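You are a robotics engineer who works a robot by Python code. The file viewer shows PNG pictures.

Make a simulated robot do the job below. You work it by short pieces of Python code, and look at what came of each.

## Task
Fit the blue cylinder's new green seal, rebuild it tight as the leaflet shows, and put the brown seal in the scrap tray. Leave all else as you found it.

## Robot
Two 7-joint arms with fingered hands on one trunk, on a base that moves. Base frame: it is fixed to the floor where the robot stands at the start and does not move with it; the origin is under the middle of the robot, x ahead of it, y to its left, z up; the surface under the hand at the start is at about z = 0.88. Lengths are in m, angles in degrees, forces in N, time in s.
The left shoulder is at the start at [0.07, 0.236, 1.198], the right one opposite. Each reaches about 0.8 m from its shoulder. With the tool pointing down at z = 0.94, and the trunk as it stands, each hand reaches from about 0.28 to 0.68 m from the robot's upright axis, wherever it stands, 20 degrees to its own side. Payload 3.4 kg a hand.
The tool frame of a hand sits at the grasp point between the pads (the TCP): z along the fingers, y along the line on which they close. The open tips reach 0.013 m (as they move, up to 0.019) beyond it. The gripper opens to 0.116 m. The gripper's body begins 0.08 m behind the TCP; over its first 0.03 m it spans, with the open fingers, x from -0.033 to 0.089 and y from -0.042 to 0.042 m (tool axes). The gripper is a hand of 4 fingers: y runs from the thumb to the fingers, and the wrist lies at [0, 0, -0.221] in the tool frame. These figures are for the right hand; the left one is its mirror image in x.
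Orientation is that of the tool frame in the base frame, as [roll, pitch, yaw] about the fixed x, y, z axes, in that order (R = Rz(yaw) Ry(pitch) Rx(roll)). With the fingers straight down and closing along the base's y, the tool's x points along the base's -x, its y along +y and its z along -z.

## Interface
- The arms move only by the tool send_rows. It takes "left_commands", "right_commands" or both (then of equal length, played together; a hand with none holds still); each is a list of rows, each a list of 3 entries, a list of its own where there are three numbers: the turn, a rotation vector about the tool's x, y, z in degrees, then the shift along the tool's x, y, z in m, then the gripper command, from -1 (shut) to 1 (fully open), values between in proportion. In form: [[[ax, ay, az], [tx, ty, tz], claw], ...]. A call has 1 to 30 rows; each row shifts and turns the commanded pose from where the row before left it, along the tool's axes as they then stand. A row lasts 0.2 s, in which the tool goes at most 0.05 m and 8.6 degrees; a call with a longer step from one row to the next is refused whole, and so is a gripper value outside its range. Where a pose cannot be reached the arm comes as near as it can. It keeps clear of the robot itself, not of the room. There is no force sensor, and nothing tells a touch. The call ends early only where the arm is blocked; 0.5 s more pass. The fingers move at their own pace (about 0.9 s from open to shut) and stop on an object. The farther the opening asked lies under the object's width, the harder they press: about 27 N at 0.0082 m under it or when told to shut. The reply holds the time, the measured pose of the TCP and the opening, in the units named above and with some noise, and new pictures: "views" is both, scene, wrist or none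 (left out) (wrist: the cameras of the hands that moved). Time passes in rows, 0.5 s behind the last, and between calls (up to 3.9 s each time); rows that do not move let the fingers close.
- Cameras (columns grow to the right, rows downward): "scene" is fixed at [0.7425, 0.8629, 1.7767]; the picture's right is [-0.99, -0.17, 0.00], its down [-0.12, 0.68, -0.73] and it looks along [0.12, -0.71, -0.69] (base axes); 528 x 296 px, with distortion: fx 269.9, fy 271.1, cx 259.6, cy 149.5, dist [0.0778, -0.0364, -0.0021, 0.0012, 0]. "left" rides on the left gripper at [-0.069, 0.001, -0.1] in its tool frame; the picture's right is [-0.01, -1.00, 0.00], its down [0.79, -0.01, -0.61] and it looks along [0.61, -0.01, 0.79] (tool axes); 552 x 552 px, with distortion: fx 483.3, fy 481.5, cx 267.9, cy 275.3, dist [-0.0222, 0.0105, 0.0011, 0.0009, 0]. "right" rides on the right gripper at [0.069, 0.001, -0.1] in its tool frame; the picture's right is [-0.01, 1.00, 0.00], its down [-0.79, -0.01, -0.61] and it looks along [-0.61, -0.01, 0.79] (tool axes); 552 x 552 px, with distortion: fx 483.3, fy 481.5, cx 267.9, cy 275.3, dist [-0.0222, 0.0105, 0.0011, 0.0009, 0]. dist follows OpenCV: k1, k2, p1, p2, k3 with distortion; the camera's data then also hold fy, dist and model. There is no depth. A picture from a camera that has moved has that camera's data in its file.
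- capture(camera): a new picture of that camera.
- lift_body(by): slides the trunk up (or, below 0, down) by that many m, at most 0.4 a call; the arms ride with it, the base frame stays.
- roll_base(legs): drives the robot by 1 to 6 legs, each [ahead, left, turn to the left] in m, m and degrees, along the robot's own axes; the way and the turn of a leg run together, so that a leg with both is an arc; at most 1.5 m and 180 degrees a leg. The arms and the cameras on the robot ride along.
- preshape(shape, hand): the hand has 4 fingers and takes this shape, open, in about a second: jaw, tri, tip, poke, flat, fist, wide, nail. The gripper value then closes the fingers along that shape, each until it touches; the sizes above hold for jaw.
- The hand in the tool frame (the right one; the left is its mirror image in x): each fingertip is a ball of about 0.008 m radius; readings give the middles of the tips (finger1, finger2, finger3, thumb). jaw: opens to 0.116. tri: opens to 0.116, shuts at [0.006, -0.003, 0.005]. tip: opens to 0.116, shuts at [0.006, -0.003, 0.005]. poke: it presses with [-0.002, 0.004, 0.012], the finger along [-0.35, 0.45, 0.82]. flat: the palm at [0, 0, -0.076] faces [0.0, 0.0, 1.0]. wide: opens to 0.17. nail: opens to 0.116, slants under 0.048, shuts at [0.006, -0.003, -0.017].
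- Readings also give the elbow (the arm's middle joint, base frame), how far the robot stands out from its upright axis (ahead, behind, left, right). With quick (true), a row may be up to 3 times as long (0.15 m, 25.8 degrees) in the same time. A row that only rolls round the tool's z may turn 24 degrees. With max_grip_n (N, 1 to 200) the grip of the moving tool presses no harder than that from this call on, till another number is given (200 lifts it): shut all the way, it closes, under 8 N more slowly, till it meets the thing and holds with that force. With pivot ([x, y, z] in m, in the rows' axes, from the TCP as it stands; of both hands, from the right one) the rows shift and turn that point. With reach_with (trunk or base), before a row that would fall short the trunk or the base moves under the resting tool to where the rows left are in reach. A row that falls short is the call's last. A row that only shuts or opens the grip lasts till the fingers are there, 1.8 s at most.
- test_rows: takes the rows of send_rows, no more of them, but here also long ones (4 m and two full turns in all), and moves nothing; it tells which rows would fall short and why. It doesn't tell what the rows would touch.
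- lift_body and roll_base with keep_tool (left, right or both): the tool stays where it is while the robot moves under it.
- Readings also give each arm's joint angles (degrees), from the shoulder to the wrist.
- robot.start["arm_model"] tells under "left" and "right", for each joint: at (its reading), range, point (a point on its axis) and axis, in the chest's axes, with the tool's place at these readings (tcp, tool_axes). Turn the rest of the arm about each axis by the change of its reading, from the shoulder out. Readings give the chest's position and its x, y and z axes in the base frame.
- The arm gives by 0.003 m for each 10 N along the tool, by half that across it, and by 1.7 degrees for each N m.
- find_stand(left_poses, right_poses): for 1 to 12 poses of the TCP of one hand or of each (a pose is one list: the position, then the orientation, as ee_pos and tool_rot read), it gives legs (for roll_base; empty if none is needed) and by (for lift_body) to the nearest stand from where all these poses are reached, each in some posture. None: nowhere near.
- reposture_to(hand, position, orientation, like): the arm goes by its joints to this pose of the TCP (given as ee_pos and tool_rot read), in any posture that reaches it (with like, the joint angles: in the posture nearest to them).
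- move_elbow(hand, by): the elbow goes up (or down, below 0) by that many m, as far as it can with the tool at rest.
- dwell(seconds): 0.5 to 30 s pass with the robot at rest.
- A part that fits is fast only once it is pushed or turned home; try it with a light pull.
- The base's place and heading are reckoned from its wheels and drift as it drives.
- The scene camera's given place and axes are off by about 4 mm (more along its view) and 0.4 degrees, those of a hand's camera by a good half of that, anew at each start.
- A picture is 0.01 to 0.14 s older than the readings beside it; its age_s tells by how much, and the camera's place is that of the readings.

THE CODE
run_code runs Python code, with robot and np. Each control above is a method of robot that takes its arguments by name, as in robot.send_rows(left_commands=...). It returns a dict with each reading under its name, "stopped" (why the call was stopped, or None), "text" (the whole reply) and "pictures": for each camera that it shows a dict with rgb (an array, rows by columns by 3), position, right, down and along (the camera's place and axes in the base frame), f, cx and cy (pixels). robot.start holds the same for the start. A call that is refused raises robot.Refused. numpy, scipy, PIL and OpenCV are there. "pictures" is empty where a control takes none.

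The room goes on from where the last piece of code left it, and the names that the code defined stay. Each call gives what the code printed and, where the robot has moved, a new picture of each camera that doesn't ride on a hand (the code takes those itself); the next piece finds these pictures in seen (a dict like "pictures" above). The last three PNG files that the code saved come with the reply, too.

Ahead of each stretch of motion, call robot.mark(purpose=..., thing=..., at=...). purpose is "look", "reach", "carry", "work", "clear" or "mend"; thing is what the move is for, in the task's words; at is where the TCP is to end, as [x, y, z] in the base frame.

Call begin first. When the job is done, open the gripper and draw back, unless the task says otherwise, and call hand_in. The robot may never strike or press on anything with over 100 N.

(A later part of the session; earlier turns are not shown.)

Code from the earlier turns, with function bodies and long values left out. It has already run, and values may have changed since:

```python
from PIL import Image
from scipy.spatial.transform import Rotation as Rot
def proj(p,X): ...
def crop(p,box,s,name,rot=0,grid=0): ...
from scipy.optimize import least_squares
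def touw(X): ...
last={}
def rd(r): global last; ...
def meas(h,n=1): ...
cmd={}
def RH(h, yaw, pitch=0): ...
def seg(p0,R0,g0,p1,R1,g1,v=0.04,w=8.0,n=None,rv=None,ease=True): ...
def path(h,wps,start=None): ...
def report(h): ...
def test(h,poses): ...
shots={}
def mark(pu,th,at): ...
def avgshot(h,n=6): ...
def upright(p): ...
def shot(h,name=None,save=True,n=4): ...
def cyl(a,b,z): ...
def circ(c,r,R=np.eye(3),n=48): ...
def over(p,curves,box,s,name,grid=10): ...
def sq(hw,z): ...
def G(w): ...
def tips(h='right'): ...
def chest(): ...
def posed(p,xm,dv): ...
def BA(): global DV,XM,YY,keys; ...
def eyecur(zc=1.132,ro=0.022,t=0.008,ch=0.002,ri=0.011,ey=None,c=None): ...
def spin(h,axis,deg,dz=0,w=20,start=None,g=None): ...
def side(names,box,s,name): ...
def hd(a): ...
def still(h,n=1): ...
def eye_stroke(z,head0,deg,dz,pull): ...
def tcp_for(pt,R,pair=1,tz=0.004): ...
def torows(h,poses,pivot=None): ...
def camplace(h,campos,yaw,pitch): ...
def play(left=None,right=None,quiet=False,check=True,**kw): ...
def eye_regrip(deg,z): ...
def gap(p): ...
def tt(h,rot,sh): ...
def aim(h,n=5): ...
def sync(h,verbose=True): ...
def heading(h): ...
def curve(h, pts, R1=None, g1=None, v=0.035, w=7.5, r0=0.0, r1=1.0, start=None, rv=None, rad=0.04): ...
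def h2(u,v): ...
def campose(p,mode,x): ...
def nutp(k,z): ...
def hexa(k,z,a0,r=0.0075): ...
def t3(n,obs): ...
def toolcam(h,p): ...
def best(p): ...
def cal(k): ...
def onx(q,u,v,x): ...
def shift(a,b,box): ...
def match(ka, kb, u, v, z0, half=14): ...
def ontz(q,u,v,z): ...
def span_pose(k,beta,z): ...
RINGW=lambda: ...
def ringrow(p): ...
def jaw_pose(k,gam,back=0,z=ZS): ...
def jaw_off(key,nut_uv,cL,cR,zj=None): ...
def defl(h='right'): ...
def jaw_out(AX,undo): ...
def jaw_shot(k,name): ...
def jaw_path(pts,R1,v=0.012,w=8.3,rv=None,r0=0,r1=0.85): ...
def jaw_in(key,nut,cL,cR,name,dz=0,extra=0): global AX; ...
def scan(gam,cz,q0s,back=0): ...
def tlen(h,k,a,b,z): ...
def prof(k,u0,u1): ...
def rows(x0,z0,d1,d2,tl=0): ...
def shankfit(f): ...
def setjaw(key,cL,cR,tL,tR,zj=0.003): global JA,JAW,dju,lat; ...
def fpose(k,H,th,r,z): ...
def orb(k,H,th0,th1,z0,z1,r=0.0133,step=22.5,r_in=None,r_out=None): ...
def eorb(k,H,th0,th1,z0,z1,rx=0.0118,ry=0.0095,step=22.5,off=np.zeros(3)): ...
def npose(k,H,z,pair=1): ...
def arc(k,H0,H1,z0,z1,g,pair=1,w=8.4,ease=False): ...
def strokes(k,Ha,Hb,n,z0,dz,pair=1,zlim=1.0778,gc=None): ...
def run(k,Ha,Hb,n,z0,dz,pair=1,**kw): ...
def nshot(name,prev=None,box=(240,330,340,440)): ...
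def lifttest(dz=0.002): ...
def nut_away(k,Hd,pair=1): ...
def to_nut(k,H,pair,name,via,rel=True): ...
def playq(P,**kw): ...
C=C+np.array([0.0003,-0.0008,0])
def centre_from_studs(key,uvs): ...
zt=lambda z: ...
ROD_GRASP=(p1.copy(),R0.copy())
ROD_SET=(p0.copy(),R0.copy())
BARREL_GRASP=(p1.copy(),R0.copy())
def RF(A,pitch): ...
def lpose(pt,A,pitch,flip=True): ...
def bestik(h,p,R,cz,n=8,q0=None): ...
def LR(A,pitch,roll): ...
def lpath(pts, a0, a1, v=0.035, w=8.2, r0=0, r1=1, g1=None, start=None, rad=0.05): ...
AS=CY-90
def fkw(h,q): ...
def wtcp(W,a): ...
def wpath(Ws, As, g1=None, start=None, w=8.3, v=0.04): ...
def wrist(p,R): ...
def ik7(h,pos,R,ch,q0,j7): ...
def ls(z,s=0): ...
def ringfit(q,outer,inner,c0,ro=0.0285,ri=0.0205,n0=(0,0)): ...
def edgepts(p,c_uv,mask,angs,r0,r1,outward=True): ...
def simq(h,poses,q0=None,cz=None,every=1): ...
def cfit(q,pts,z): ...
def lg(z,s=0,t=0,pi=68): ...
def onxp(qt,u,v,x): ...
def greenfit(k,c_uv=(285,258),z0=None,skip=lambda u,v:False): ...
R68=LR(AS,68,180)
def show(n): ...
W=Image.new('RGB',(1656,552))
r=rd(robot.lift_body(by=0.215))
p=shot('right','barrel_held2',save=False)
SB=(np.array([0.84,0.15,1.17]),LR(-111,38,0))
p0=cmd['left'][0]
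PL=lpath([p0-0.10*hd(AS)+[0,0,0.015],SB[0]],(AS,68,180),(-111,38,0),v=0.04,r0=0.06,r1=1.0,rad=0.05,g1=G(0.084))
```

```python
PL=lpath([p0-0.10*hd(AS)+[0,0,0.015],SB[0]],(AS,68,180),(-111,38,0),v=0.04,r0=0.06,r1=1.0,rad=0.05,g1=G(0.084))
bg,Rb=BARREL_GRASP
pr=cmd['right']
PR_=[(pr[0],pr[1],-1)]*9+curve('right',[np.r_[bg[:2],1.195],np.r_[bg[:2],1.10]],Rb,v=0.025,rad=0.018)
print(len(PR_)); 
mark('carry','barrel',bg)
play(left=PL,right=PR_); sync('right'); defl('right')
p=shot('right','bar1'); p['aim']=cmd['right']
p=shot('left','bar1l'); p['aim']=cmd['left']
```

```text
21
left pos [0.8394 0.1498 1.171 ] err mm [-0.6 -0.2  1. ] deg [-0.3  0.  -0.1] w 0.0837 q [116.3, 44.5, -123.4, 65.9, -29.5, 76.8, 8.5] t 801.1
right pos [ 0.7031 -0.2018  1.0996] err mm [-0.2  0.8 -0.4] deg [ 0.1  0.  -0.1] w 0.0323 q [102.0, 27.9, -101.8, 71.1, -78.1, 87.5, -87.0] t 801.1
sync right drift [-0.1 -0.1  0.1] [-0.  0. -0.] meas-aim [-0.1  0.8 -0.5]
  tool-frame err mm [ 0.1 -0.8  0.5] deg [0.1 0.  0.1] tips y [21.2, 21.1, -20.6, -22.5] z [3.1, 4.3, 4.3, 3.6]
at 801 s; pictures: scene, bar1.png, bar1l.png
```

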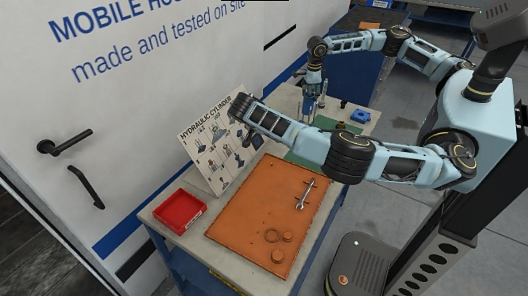

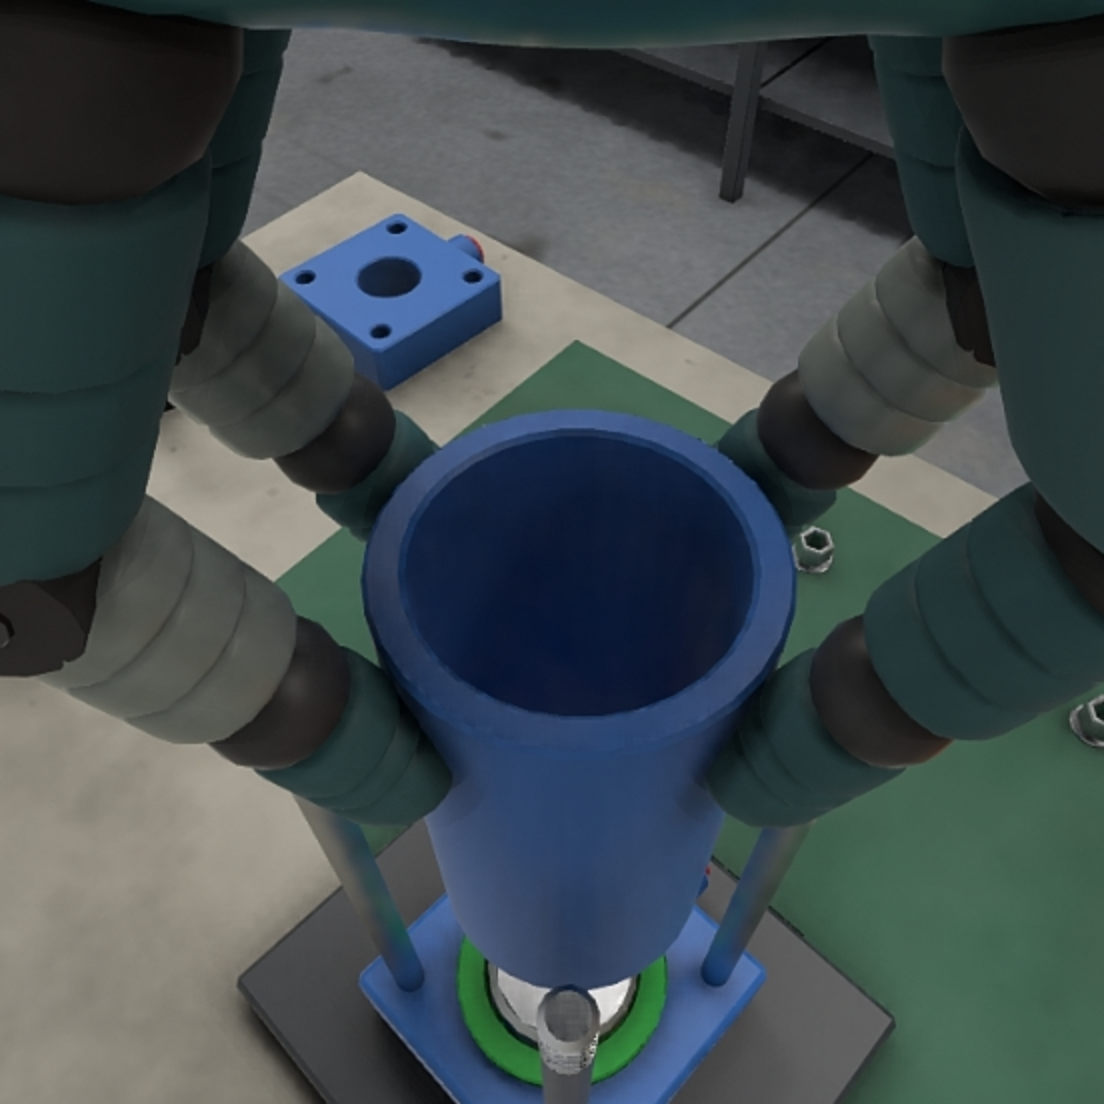

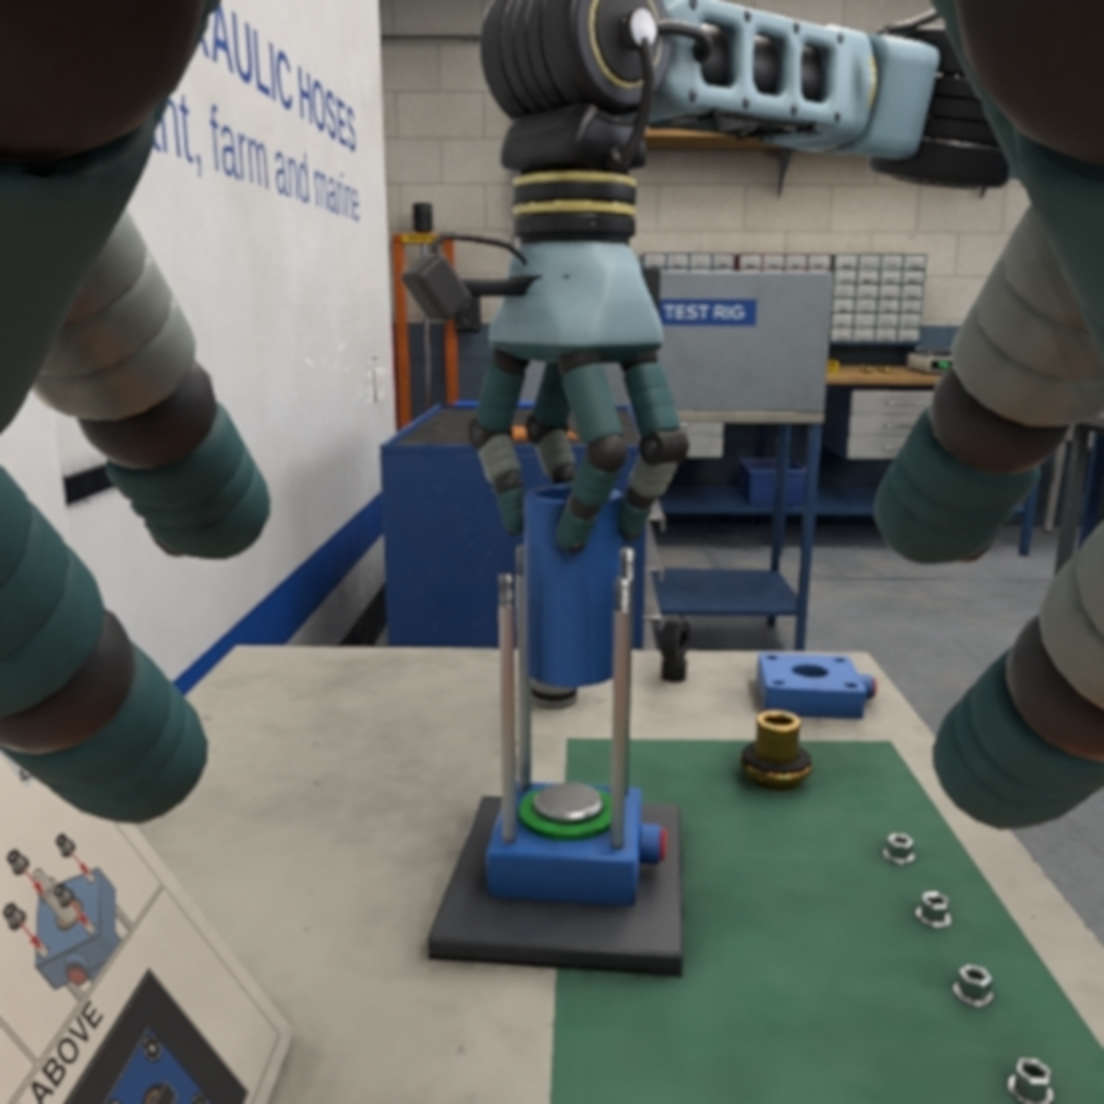

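```python
play(right=path('right',[dict(p=np.r_[bg[:2],1.0285],R=Rb,v=0.02)])); defl('right')
p=shot('right','bar2',save=False); p['aim']=cmd['right']; p=shot('left','bar2l',save=False); p['aim']=cmd['left']
side(['barrel_held','bar2'],(135,410,425,552),3,'a.png'); crop(p,(240,370,330,440),12,'b.png',grid=10)
```

```text
right pos [ 0.7036 -0.2025  1.0279] err mm [ 0.3  0.1 -0.6] deg [ 0.1  0.  -0.1] w 0.0323 q [95.0, 27.6, -104.1, 71.1, -81.9, 80.3, -86.6] t 802.8
  tool-frame err mm [0.3 0.  0.6] deg [0.1 0.  0.1] tips y [21.2, 21.1, -20.6, -22.5] z [3.1, 4.3, 4.3, 3.6]
at 803 s; pictures: scene, a.png, b.png
```

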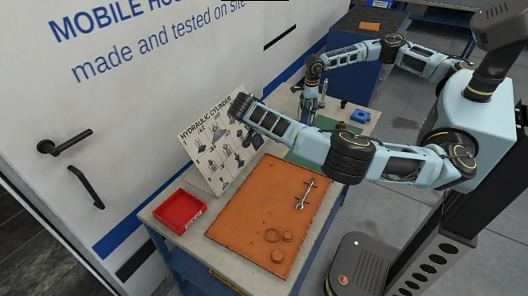

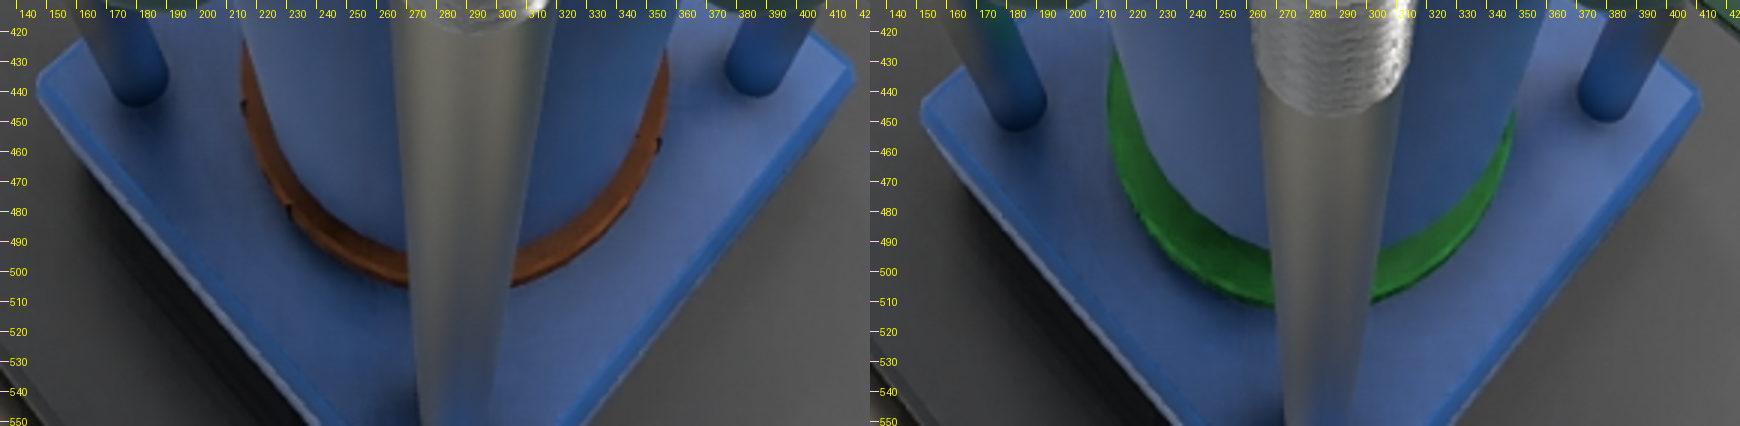

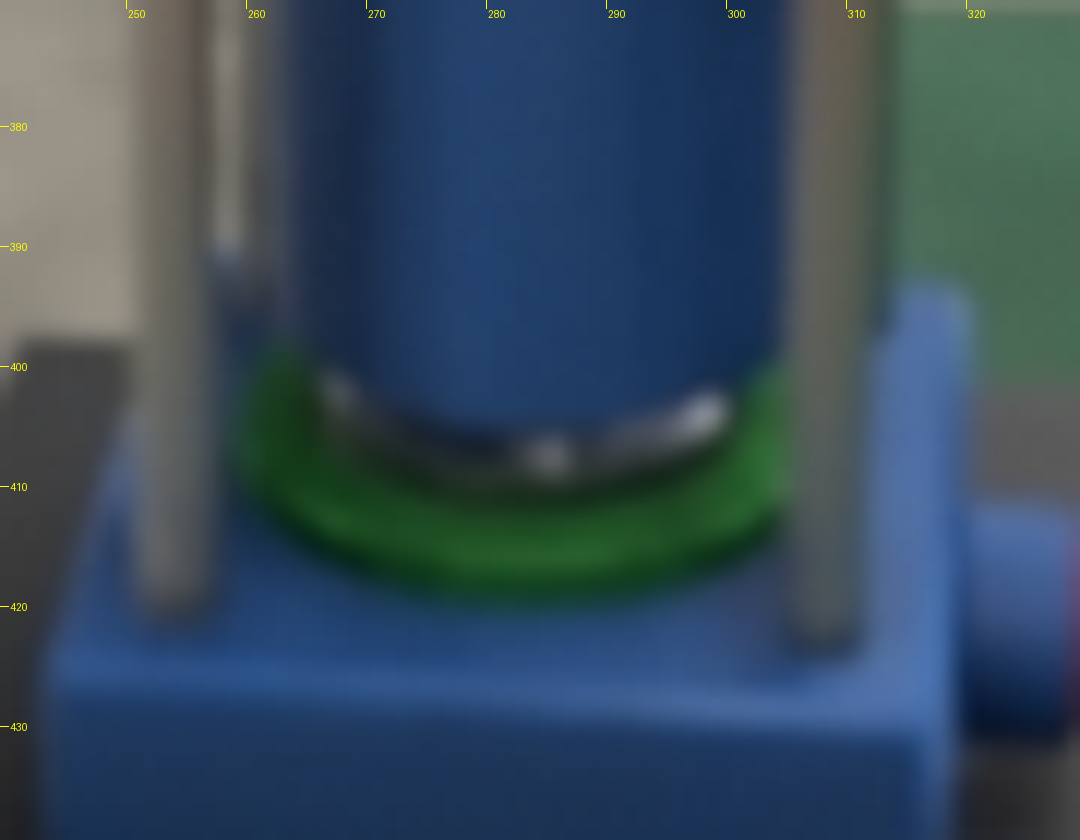

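```python
for k,pts in (('barrel_held',[(180.5,436),(386.5,432.5),(147.5,438),(420,434)]),('bar2',[(183.5,444.5),(379.5,441.5),(151,447),(411,443)])):
    p=shots[k]; q=toolcam('right',p); z=best(p)[0][2]-0.922
    X=np.array([ontz(q,u,v,z) for u,v in pts]); print(k,round(z,4),((X[0]+X[1])/2*1000).round(1),((X[2]+X[3])/2*1000).round(1),np.linalg.norm(X[0]-X[1]).round(4),np.linalg.norm(X[2]-X[3]).round(4))
side(['barrel_held','barrel_held2','bar2'],(205,400,365,520),4,'a.png')
```

```text
barrel_held 0.0943 [ 0.7  1.  94.3] [ 1.5  0.9 94.3] 0.0831 0.1098
bar2 0.106 [  0.5   1.9 106. ] [  1.4   2.  106. ] 0.083 0.1098
at 803 s; pictures: a.png
```

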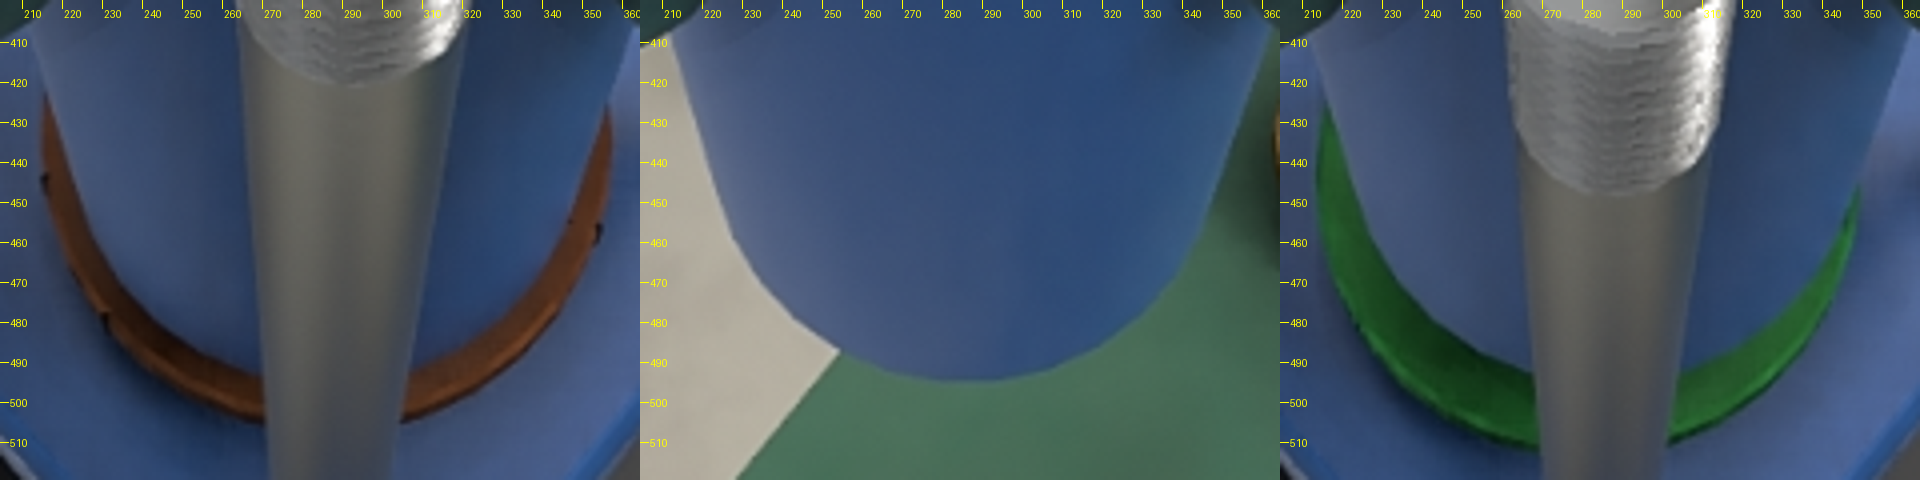

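```python
xy=(cmd['right'][0]+Rb@[-0.0002,0.001,0])[:2]; CR=xy.copy()
mark('work','barrel',np.r_[xy,1.016])
play(right=[(np.r_[xy,z],Rb,-1) for z in (1.027,1.024,1.021,1.018,1.015,1.012)]); defl('right')
p=shot('right','bar3',save=False); p['aim']=cmd['right']; p=shot('left','bar3l',save=False); p['aim']=cmd['left']
side(['barrel_held','bar3'],(135,410,425,552),3,'a.png'); crop(p,(240,370,330,440),12,'b.png',grid=10)
```

```text
right pos [ 0.7027 -0.2022  1.0161] err mm [-0.7  1.4  4.1] deg [ 0.  -0.1 -0.2] w 0.0322 q [93.8, 27.4, -104.4, 70.6, -82.7, 79.0, -86.8] t 804.6
  tool-frame err mm [-0.3 -1.5 -4.1] deg [-0.   0.1  0.2] tips y [21.2, 21.1, -20.3, -22.5] z [3.1, 4.3, 3.6, 3.6]
at 805 s; pictures: scene, a.png, b.png
```

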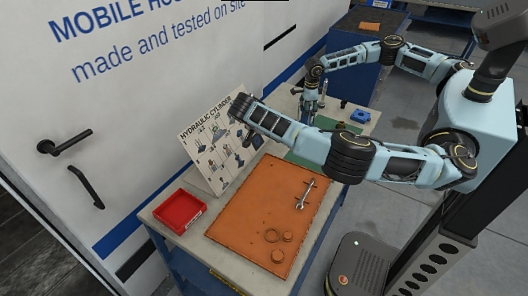

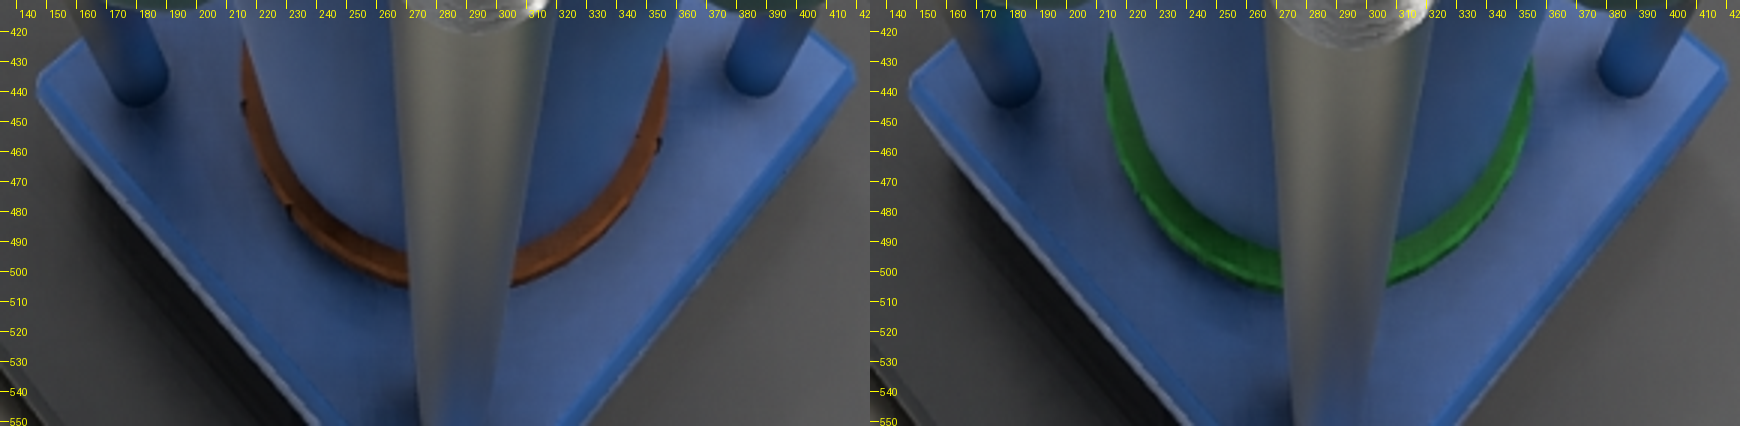

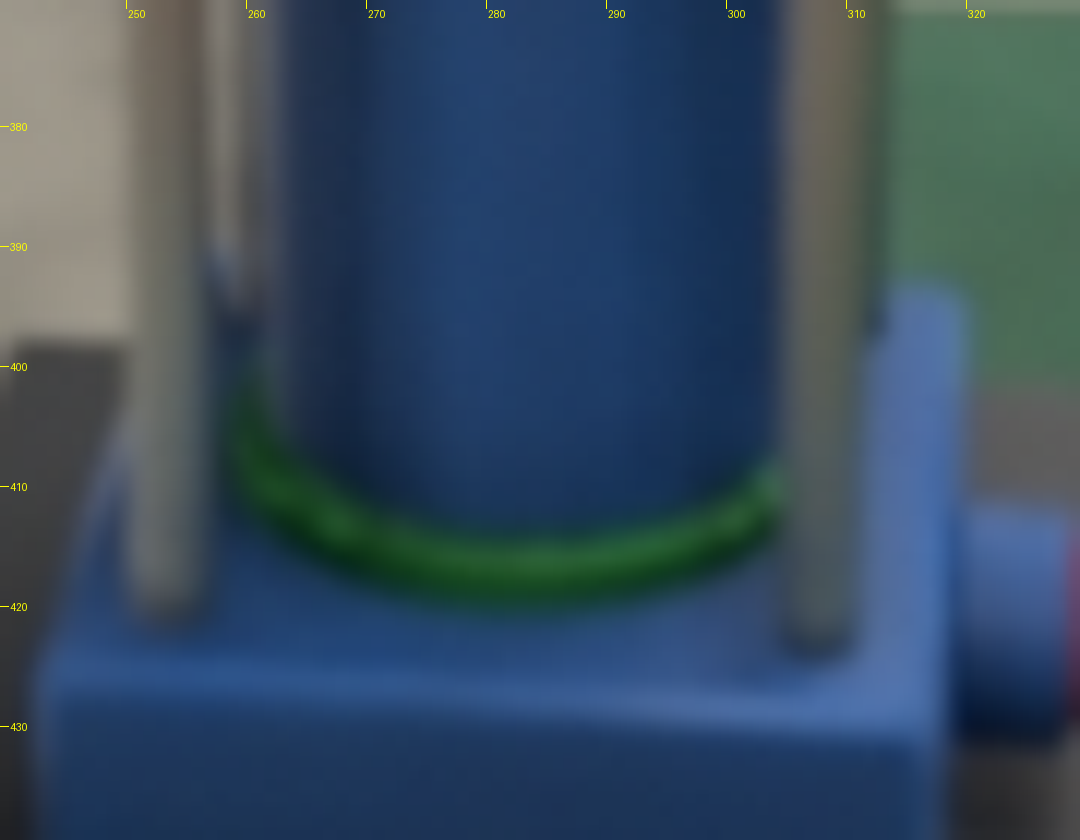

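```python
rs,Rr=ROD_SET
mark('clear','barrel',np.r_[xy,1.11])
P=[(np.r_[xy,1.0155],Rb,-1),(np.r_[xy,1.0165],Rb,G(0.05))]
play(right=P,quiet=True)
mark('reach','piston rod',rs)
P=curve('right',[np.r_[xy,1.125],np.r_[rs[:2],1.115],rs],Rr,G(0.046),v=0.035,rad=0.025)
play(right=P); sync('right')
p=shot('right','rod1',save=False); p['aim']=cmd['right']; side(['rod_set','rod_held','rod1'],(150,200,430,552),2,'a.png')
```

```text
right pos [ 0.6011 -0.4608  1.0357] err mm [-1.5  0.6  1.7] deg [ 0.1  0.  -0.1] w 0.0453 q [96.9, 51.7, -107.1, 58.0, -80.1, 82.3, -123.9] t 810.3
sync right drift [-0.3 -0.4  0.4] [ 0.  0. -0.] meas-aim [-1.2  0.9  1.3]
at 810 s; pictures: scene, a.png
```

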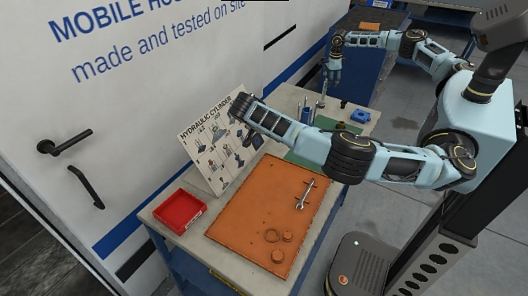

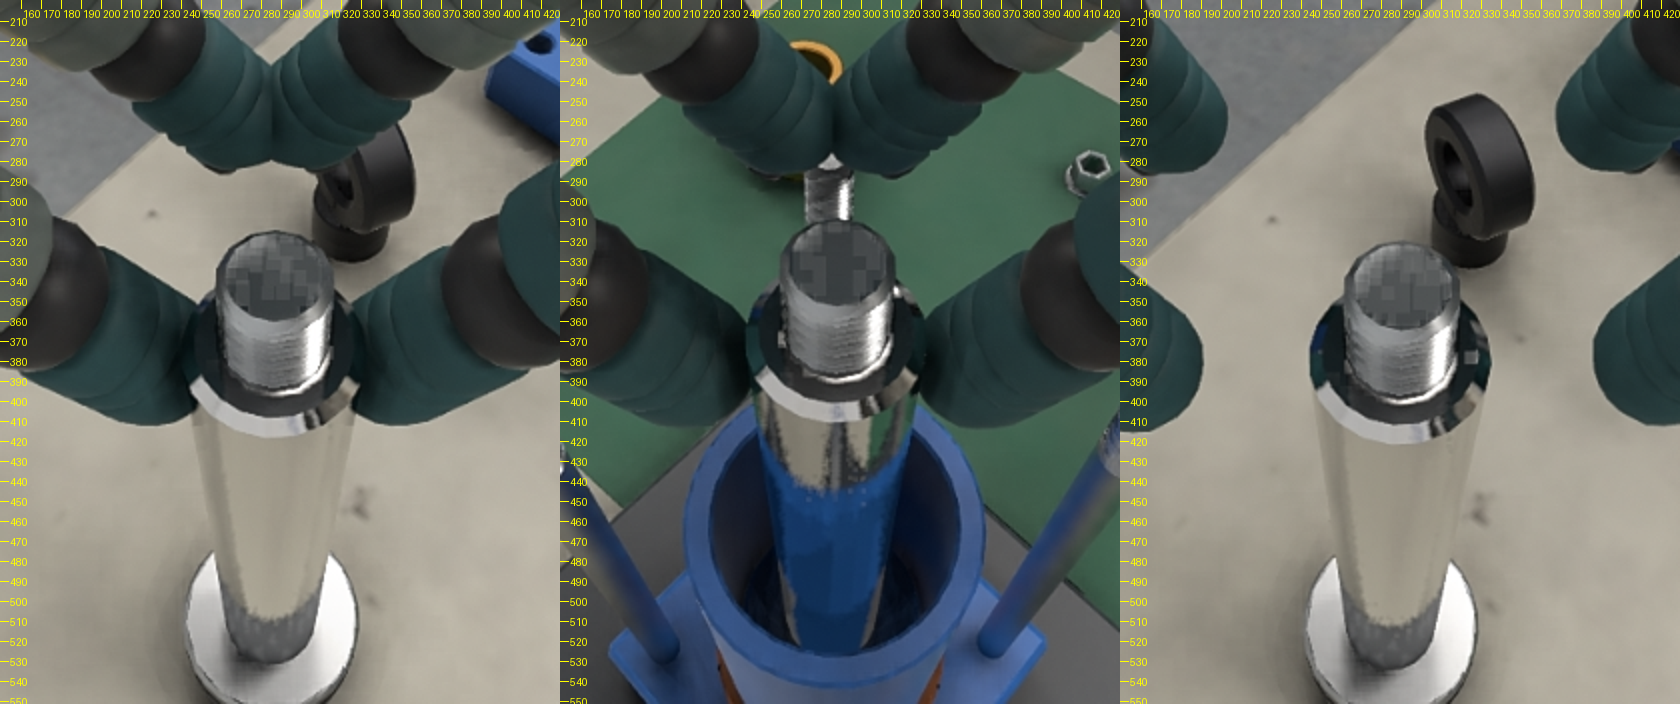

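```python
p1=cmd['right'][0]+Rr@[0.0002,-0.0006,0.0015]
play(right=[(p1,Rr,G(0.024)),(p1,Rr,-1)],max_grip_n=200); tips('right')
rg=ROD_GRASP[0]; 
mark('carry','piston rod',rg)
P=curve('right',[p1+[0,0,0.23],np.r_[rg[:2],1.275],np.r_[rg[:2],1.193]],Rr,v=0.035,rad=0.03)
P=[(p1+[0,0,0.003],Rr,-1)]+P
play(right=P); sync('right'); defl('right')
p=shot('right','rod2'); p['aim']=cmd['right']; p=shot('left','rod2l',save=False); p['aim']=cmd['left']; crop(p,(240,260,335,345),10,'b.png',grid=10)
```

```text
right pos [ 0.6014 -0.4605  1.0317] err mm [-0.9  0.6 -1.2] deg [ 0.1  0.  -0.1] w 0.012 q [96.5, 51.5, -107.0, 57.8, -80.1, 82.0, -123.9] t 812.1
[[0.0196, 0.0182, 0.0051], [-0.019, 0.0066, 0.0045], [-0.019, -0.0068, 0.0044], [0.0179, -0.0176, 0.0039]]
right pos [ 0.6858 -0.2087  1.1938] err mm [ 0.5 -0.3  0.8] deg [-0.1  0.3 -0.2] w 0.011 q [110.1, 29.5, -97.4, 70.8, -74.4, 98.2, -87.6] t 817.1
sync right drift [-0.3  0.1  0. ] [ 0.  0. -0.] meas-aim [ 0.8 -0.5  0.8]
  tool-frame err mm [ 0.6  0.7 -0.8] deg [ 0.  -0.3  0.2] tips y [13.3, 4.7, -3.5, -13.6] z [3.8, 3.2, 2.9, 3.2]
at 817 s; pictures: scene, rod2.png, b.png
```

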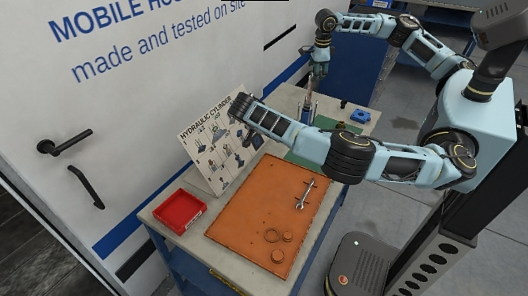

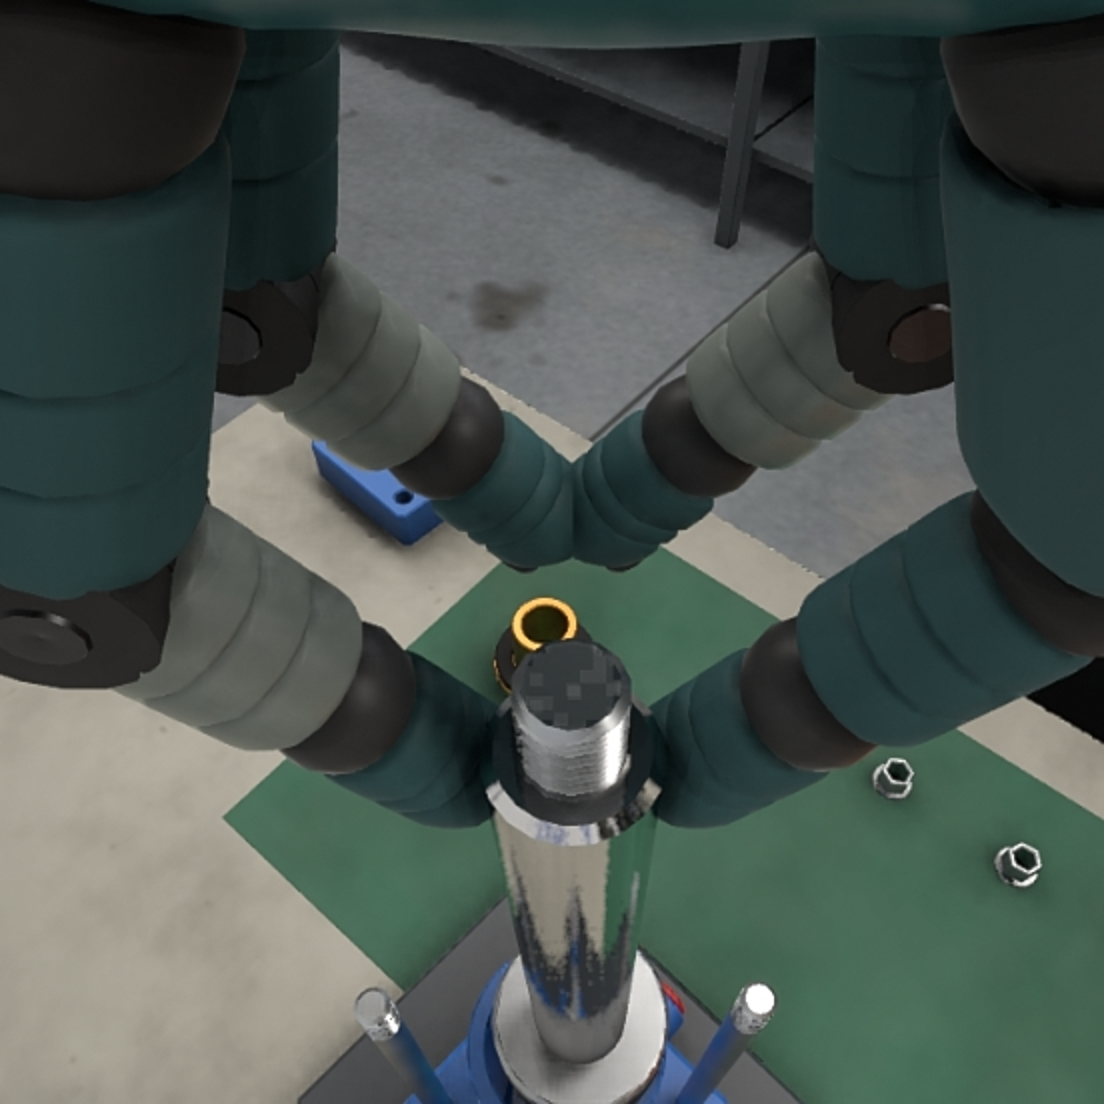

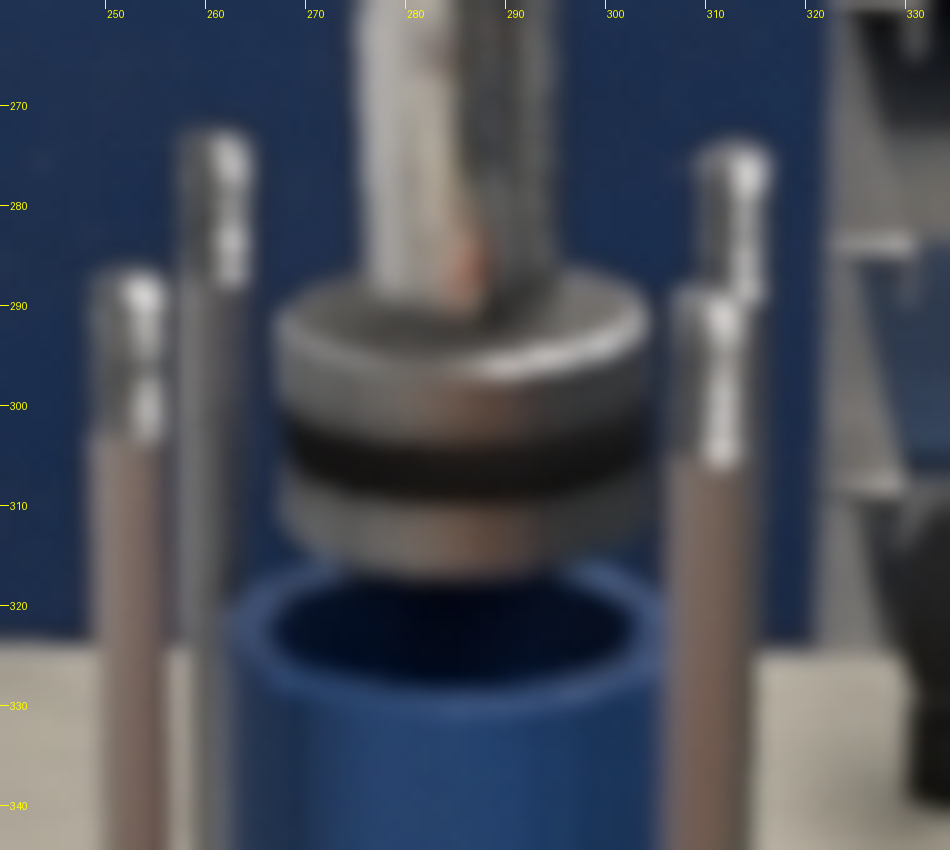

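```python
side(['rod_set','rod2'],(170,460,400,552),4,'a.png')
crop(shots['rod2l'],(250,130,320,345),5,'b.png',grid=10)
```

```text
at 817 s; pictures: a.png, b.png
```

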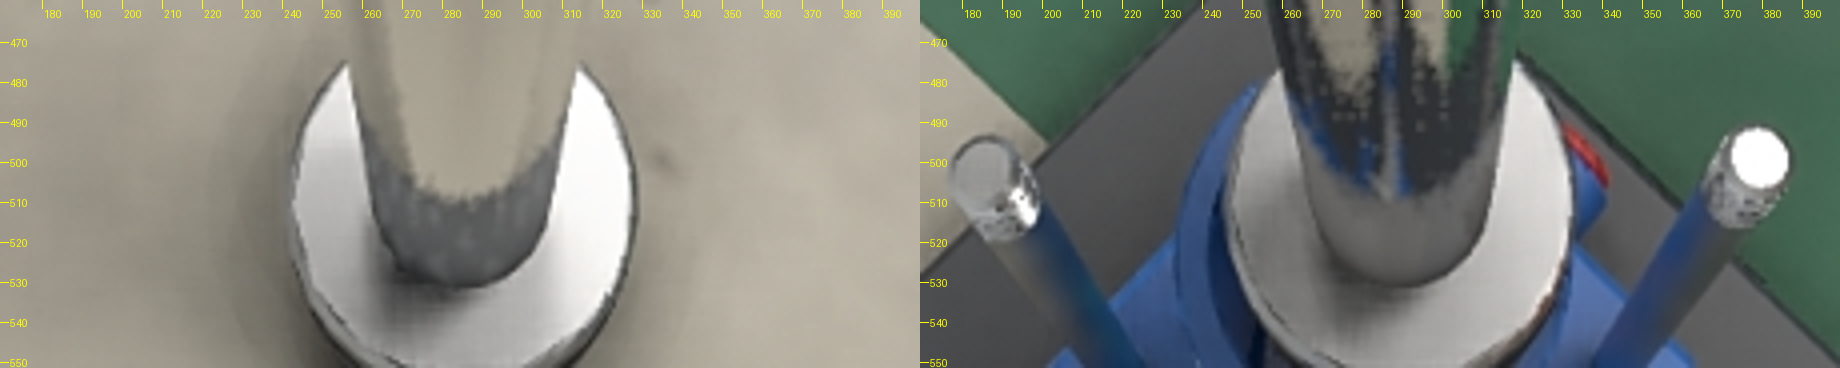

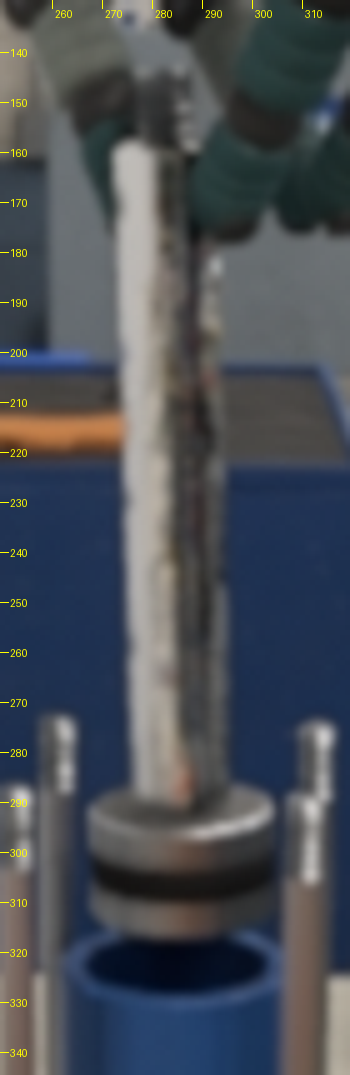

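```python
print(last['time_s'], cmd['right'][0], meas('right')[0])
def tfit(q,pts,z,r=None):
    X=np.array([ontz(q,u,v,z) for u,v in pts])[:,:2]
    if r is None:
        s=least_squares(lambda c:np.linalg.norm(X-c[:2],axis=1)-c[2],np.r_[X.mean(0),0.02]); return (s.x*1000).round(1),round(np.abs(s.fun).max()*1000,2)
    s=least_squares(lambda c:np.linalg.norm(X-c[:2],axis=1)-r,[0.019,0]); return (s.x*1000).round(1),round(np.abs(s.fun).max()*1000,2)
q=toolcam('right',shots['rod2']); zt_=best(shots['rod2'])[0][2]
pis=[(259,476),(250,491),(246.5,510),(249,527),(257,541),(268,550),(319,475),(329,492),(332.5,510),(330,527),(322,540),(312,549)]
for z in (0.132,0.135): print('piston top',z,tfit(q,pis,z))
a=ontz(q,186.3,501.8,zt_-1.073); b=ontz(q,379.5,499,zt_-1.073); print('studs',((a+b)/2*1000).round(1),np.linalg.norm(a-b))
print('barrel outer',tfit(q,[(253,480),(241,495),(234,513),(233,530),(237,548)],zt_-1.028,0.02425))
print('rod top',tfit(q,[(262,342),(286,321),(310,342),(286,364)],-0.020))
q0=toolcam('right',shots['rod_set'])
print('set: piston',tfit(q0,[(256,476),(246,492),(242.5,510),(245,527),(253,541),(264,550),(314,476),(324,492),(328,510),(326,527),(318,540),(308,549)],0.135),'top',tfit(q0,[(263,337),(287.5,316),(312,337),(287.5,359)],-0.020))
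ql=cal('rod2l'); print('left cam right dir',ql['right'].round(3),'in tool',(Rr.T@ql['right']).round(2),'dist',np.linalg.norm(ql['position']-np.r_[C[:2],1.03]))
print(proj(ql,[np.r_[C[:2],z] for z in (1.028,1.04,1.058,1.19)]).round(1))
```

```text
817.1 [ 0.6849851  -0.20821715  1.193025  ] [ 0.6858 -0.2087  1.1938]
piston top 0.132 (array([20.6, -1.3, 19.1]), np.float64(0.24))
piston top 0.135 (array([20.1, -1.4, 19.4]), np.float64(0.25))
studs [ 20.4   1.4 119.9] 0.08162003307897826
barrel outer (array([20.6,  2.3]), np.float64(0.31))
rod top (array([21.6,  1. ,  4.5]), np.float64(0.04))
set: piston (array([20.4,  0.5, 19.2]), np.float64(0.34)) top (array([20.5,  0.7,  4.6]), np.float64(0.01))
left cam right dir [-0.936  0.352  0.004] in tool [-0.78 -0.63 -0.  ] dist 0.5254541211729991
[[284.7 320.5]
 [284.8 310. ]
 [284.9 294. ]
 [285.6 168. ]]
at 817 s; pictures: none, as the robot has not moved
```

```python
Rr2=Rr@Rot.from_rotvec([-0.8,0.3,0],degrees=True).as_matrix()
gp_=cmd['right'][0]+Rr@[0.019,0,0.004]+Rr@[-0.0004,0.0011,0]
pr_=gp_-Rr2@[0.019,0,0.004]
def rz(z): return np.r_[pr_[:2],z]
mark('work','piston rod',rz(1.0905))
play(right=[(rz(z),Rr2,-1) for z in (1.191,1.188,1.185,1.182,1.178,1.172,1.166)]); defl('right')
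p=shot('right','rod3',save=False); p['aim']=cmd['right']; crop(p,(150,300,430,552),3,'a.png',grid=10)
p=shot('left','rod3l',save=False); p['aim']=cmd['left']; crop(p,(240,260,335,345),8,'b.png',grid=10)
```

```text
right pos [ 0.6844 -0.2095  1.168 ] err mm [-0.5 -0.2  2. ] deg [ 0.3  0.1 -0.1] w 0.0111 q [108.0, 31.3, -98.2, 74.5, -76.3, 94.8, -86.2] t 818.9
  tool-frame err mm [-0.5  0.  -2. ] deg [ 0.3 -0.   0.1] tips y [13.3, 4.7, -3.5, -14.5] z [3.8, 3.2, 2.9, 2.5]
at 819 s; pictures: scene, a.png, b.png
```

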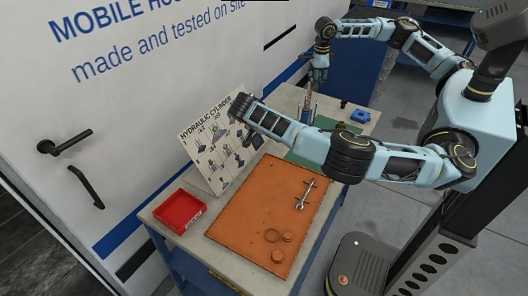

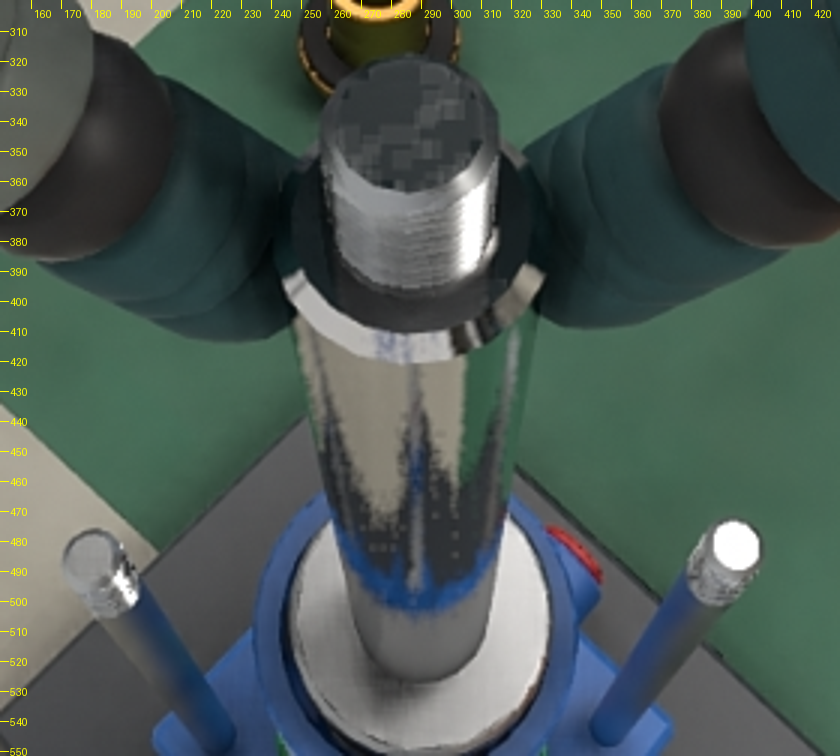

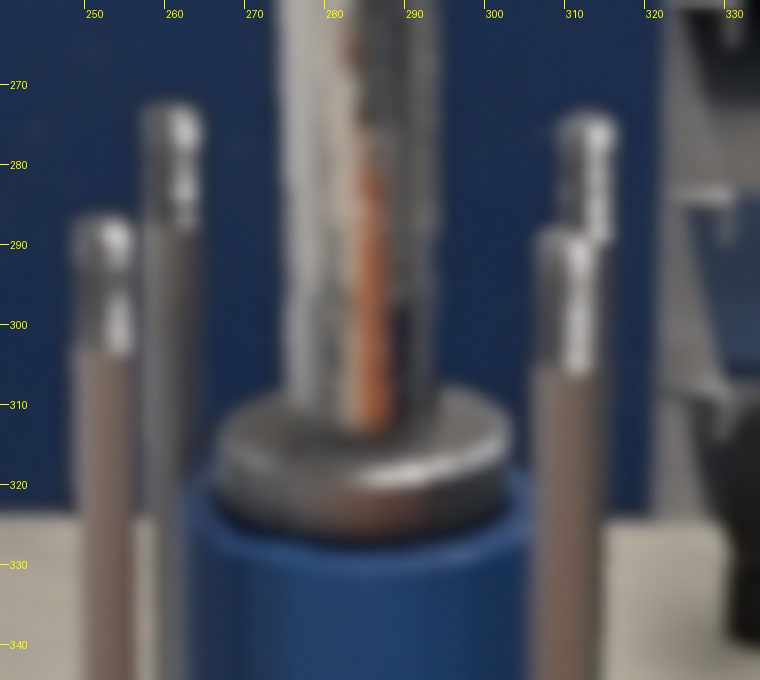

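```python
play(right=[(rz(z),Rr2,-1) for z in (1.162,1.156,1.148,1.140,1.135)]); defl('right')
p=shot('right','rod4',save=False); p['aim']=cmd['right']; side(['rod3','rod4'],(170,300,410,552),3,'a.png')
```

```text
right pos [ 0.6845 -0.2085  1.1359] err mm [-0.4  0.8  0.9] deg [ 0.2 -0.  -0.1] w 0.0111 q [106.7, 32.0, -101.4, 76.6, -76.4, 90.5, -85.6] t 820.4
  tool-frame err mm [-0.1 -0.9 -0.9] deg [0.2 0.1 0.1] tips y [13.3, 4.7, -3.5, -14.5] z [3.8, 3.2, 2.9, 2.5]
at 820 s; pictures: scene, a.png
```

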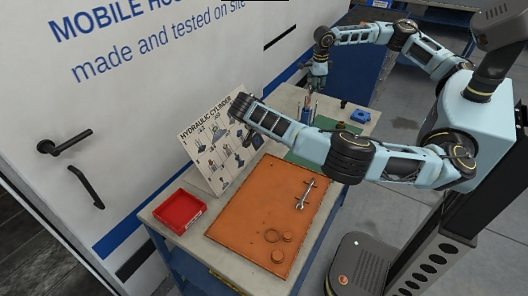

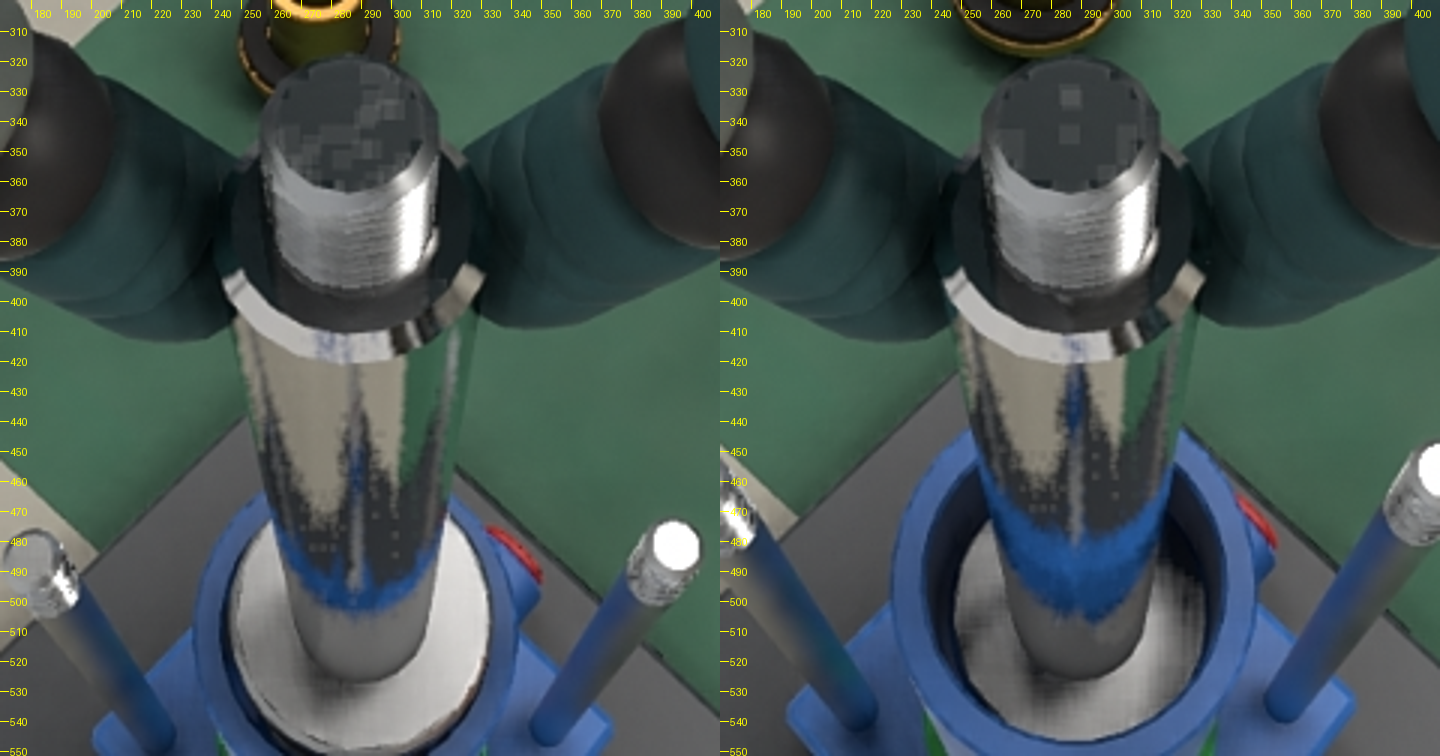

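```python
play(right=[(rz(z),Rr2,-1) for z in (1.128,1.115,1.102,1.094,1.090,1.0875)]); defl('right')
p=shot('right','rod5',save=False); p['aim']=cmd['right']; side(['rod_held','rod5'],(150,260,430,552),3,'a.png')
```

```text
right pos [ 0.6863 -0.2089  1.0902] err mm [1.4 0.4 2.7] deg [ 0.2 -0.2 -0.1] w 0.011 q [102.3, 32.6, -102.9, 78.4, -79.4, 85.5, -84.6] t 821.9
  tool-frame err mm [ 1.5  0.1 -2.7] deg [0.1 0.2 0.1] tips y [13.3, 4.7, -3.5, -14.5] z [3.8, 3.2, 2.9, 2.5]
at 822 s; pictures: scene, a.png
```

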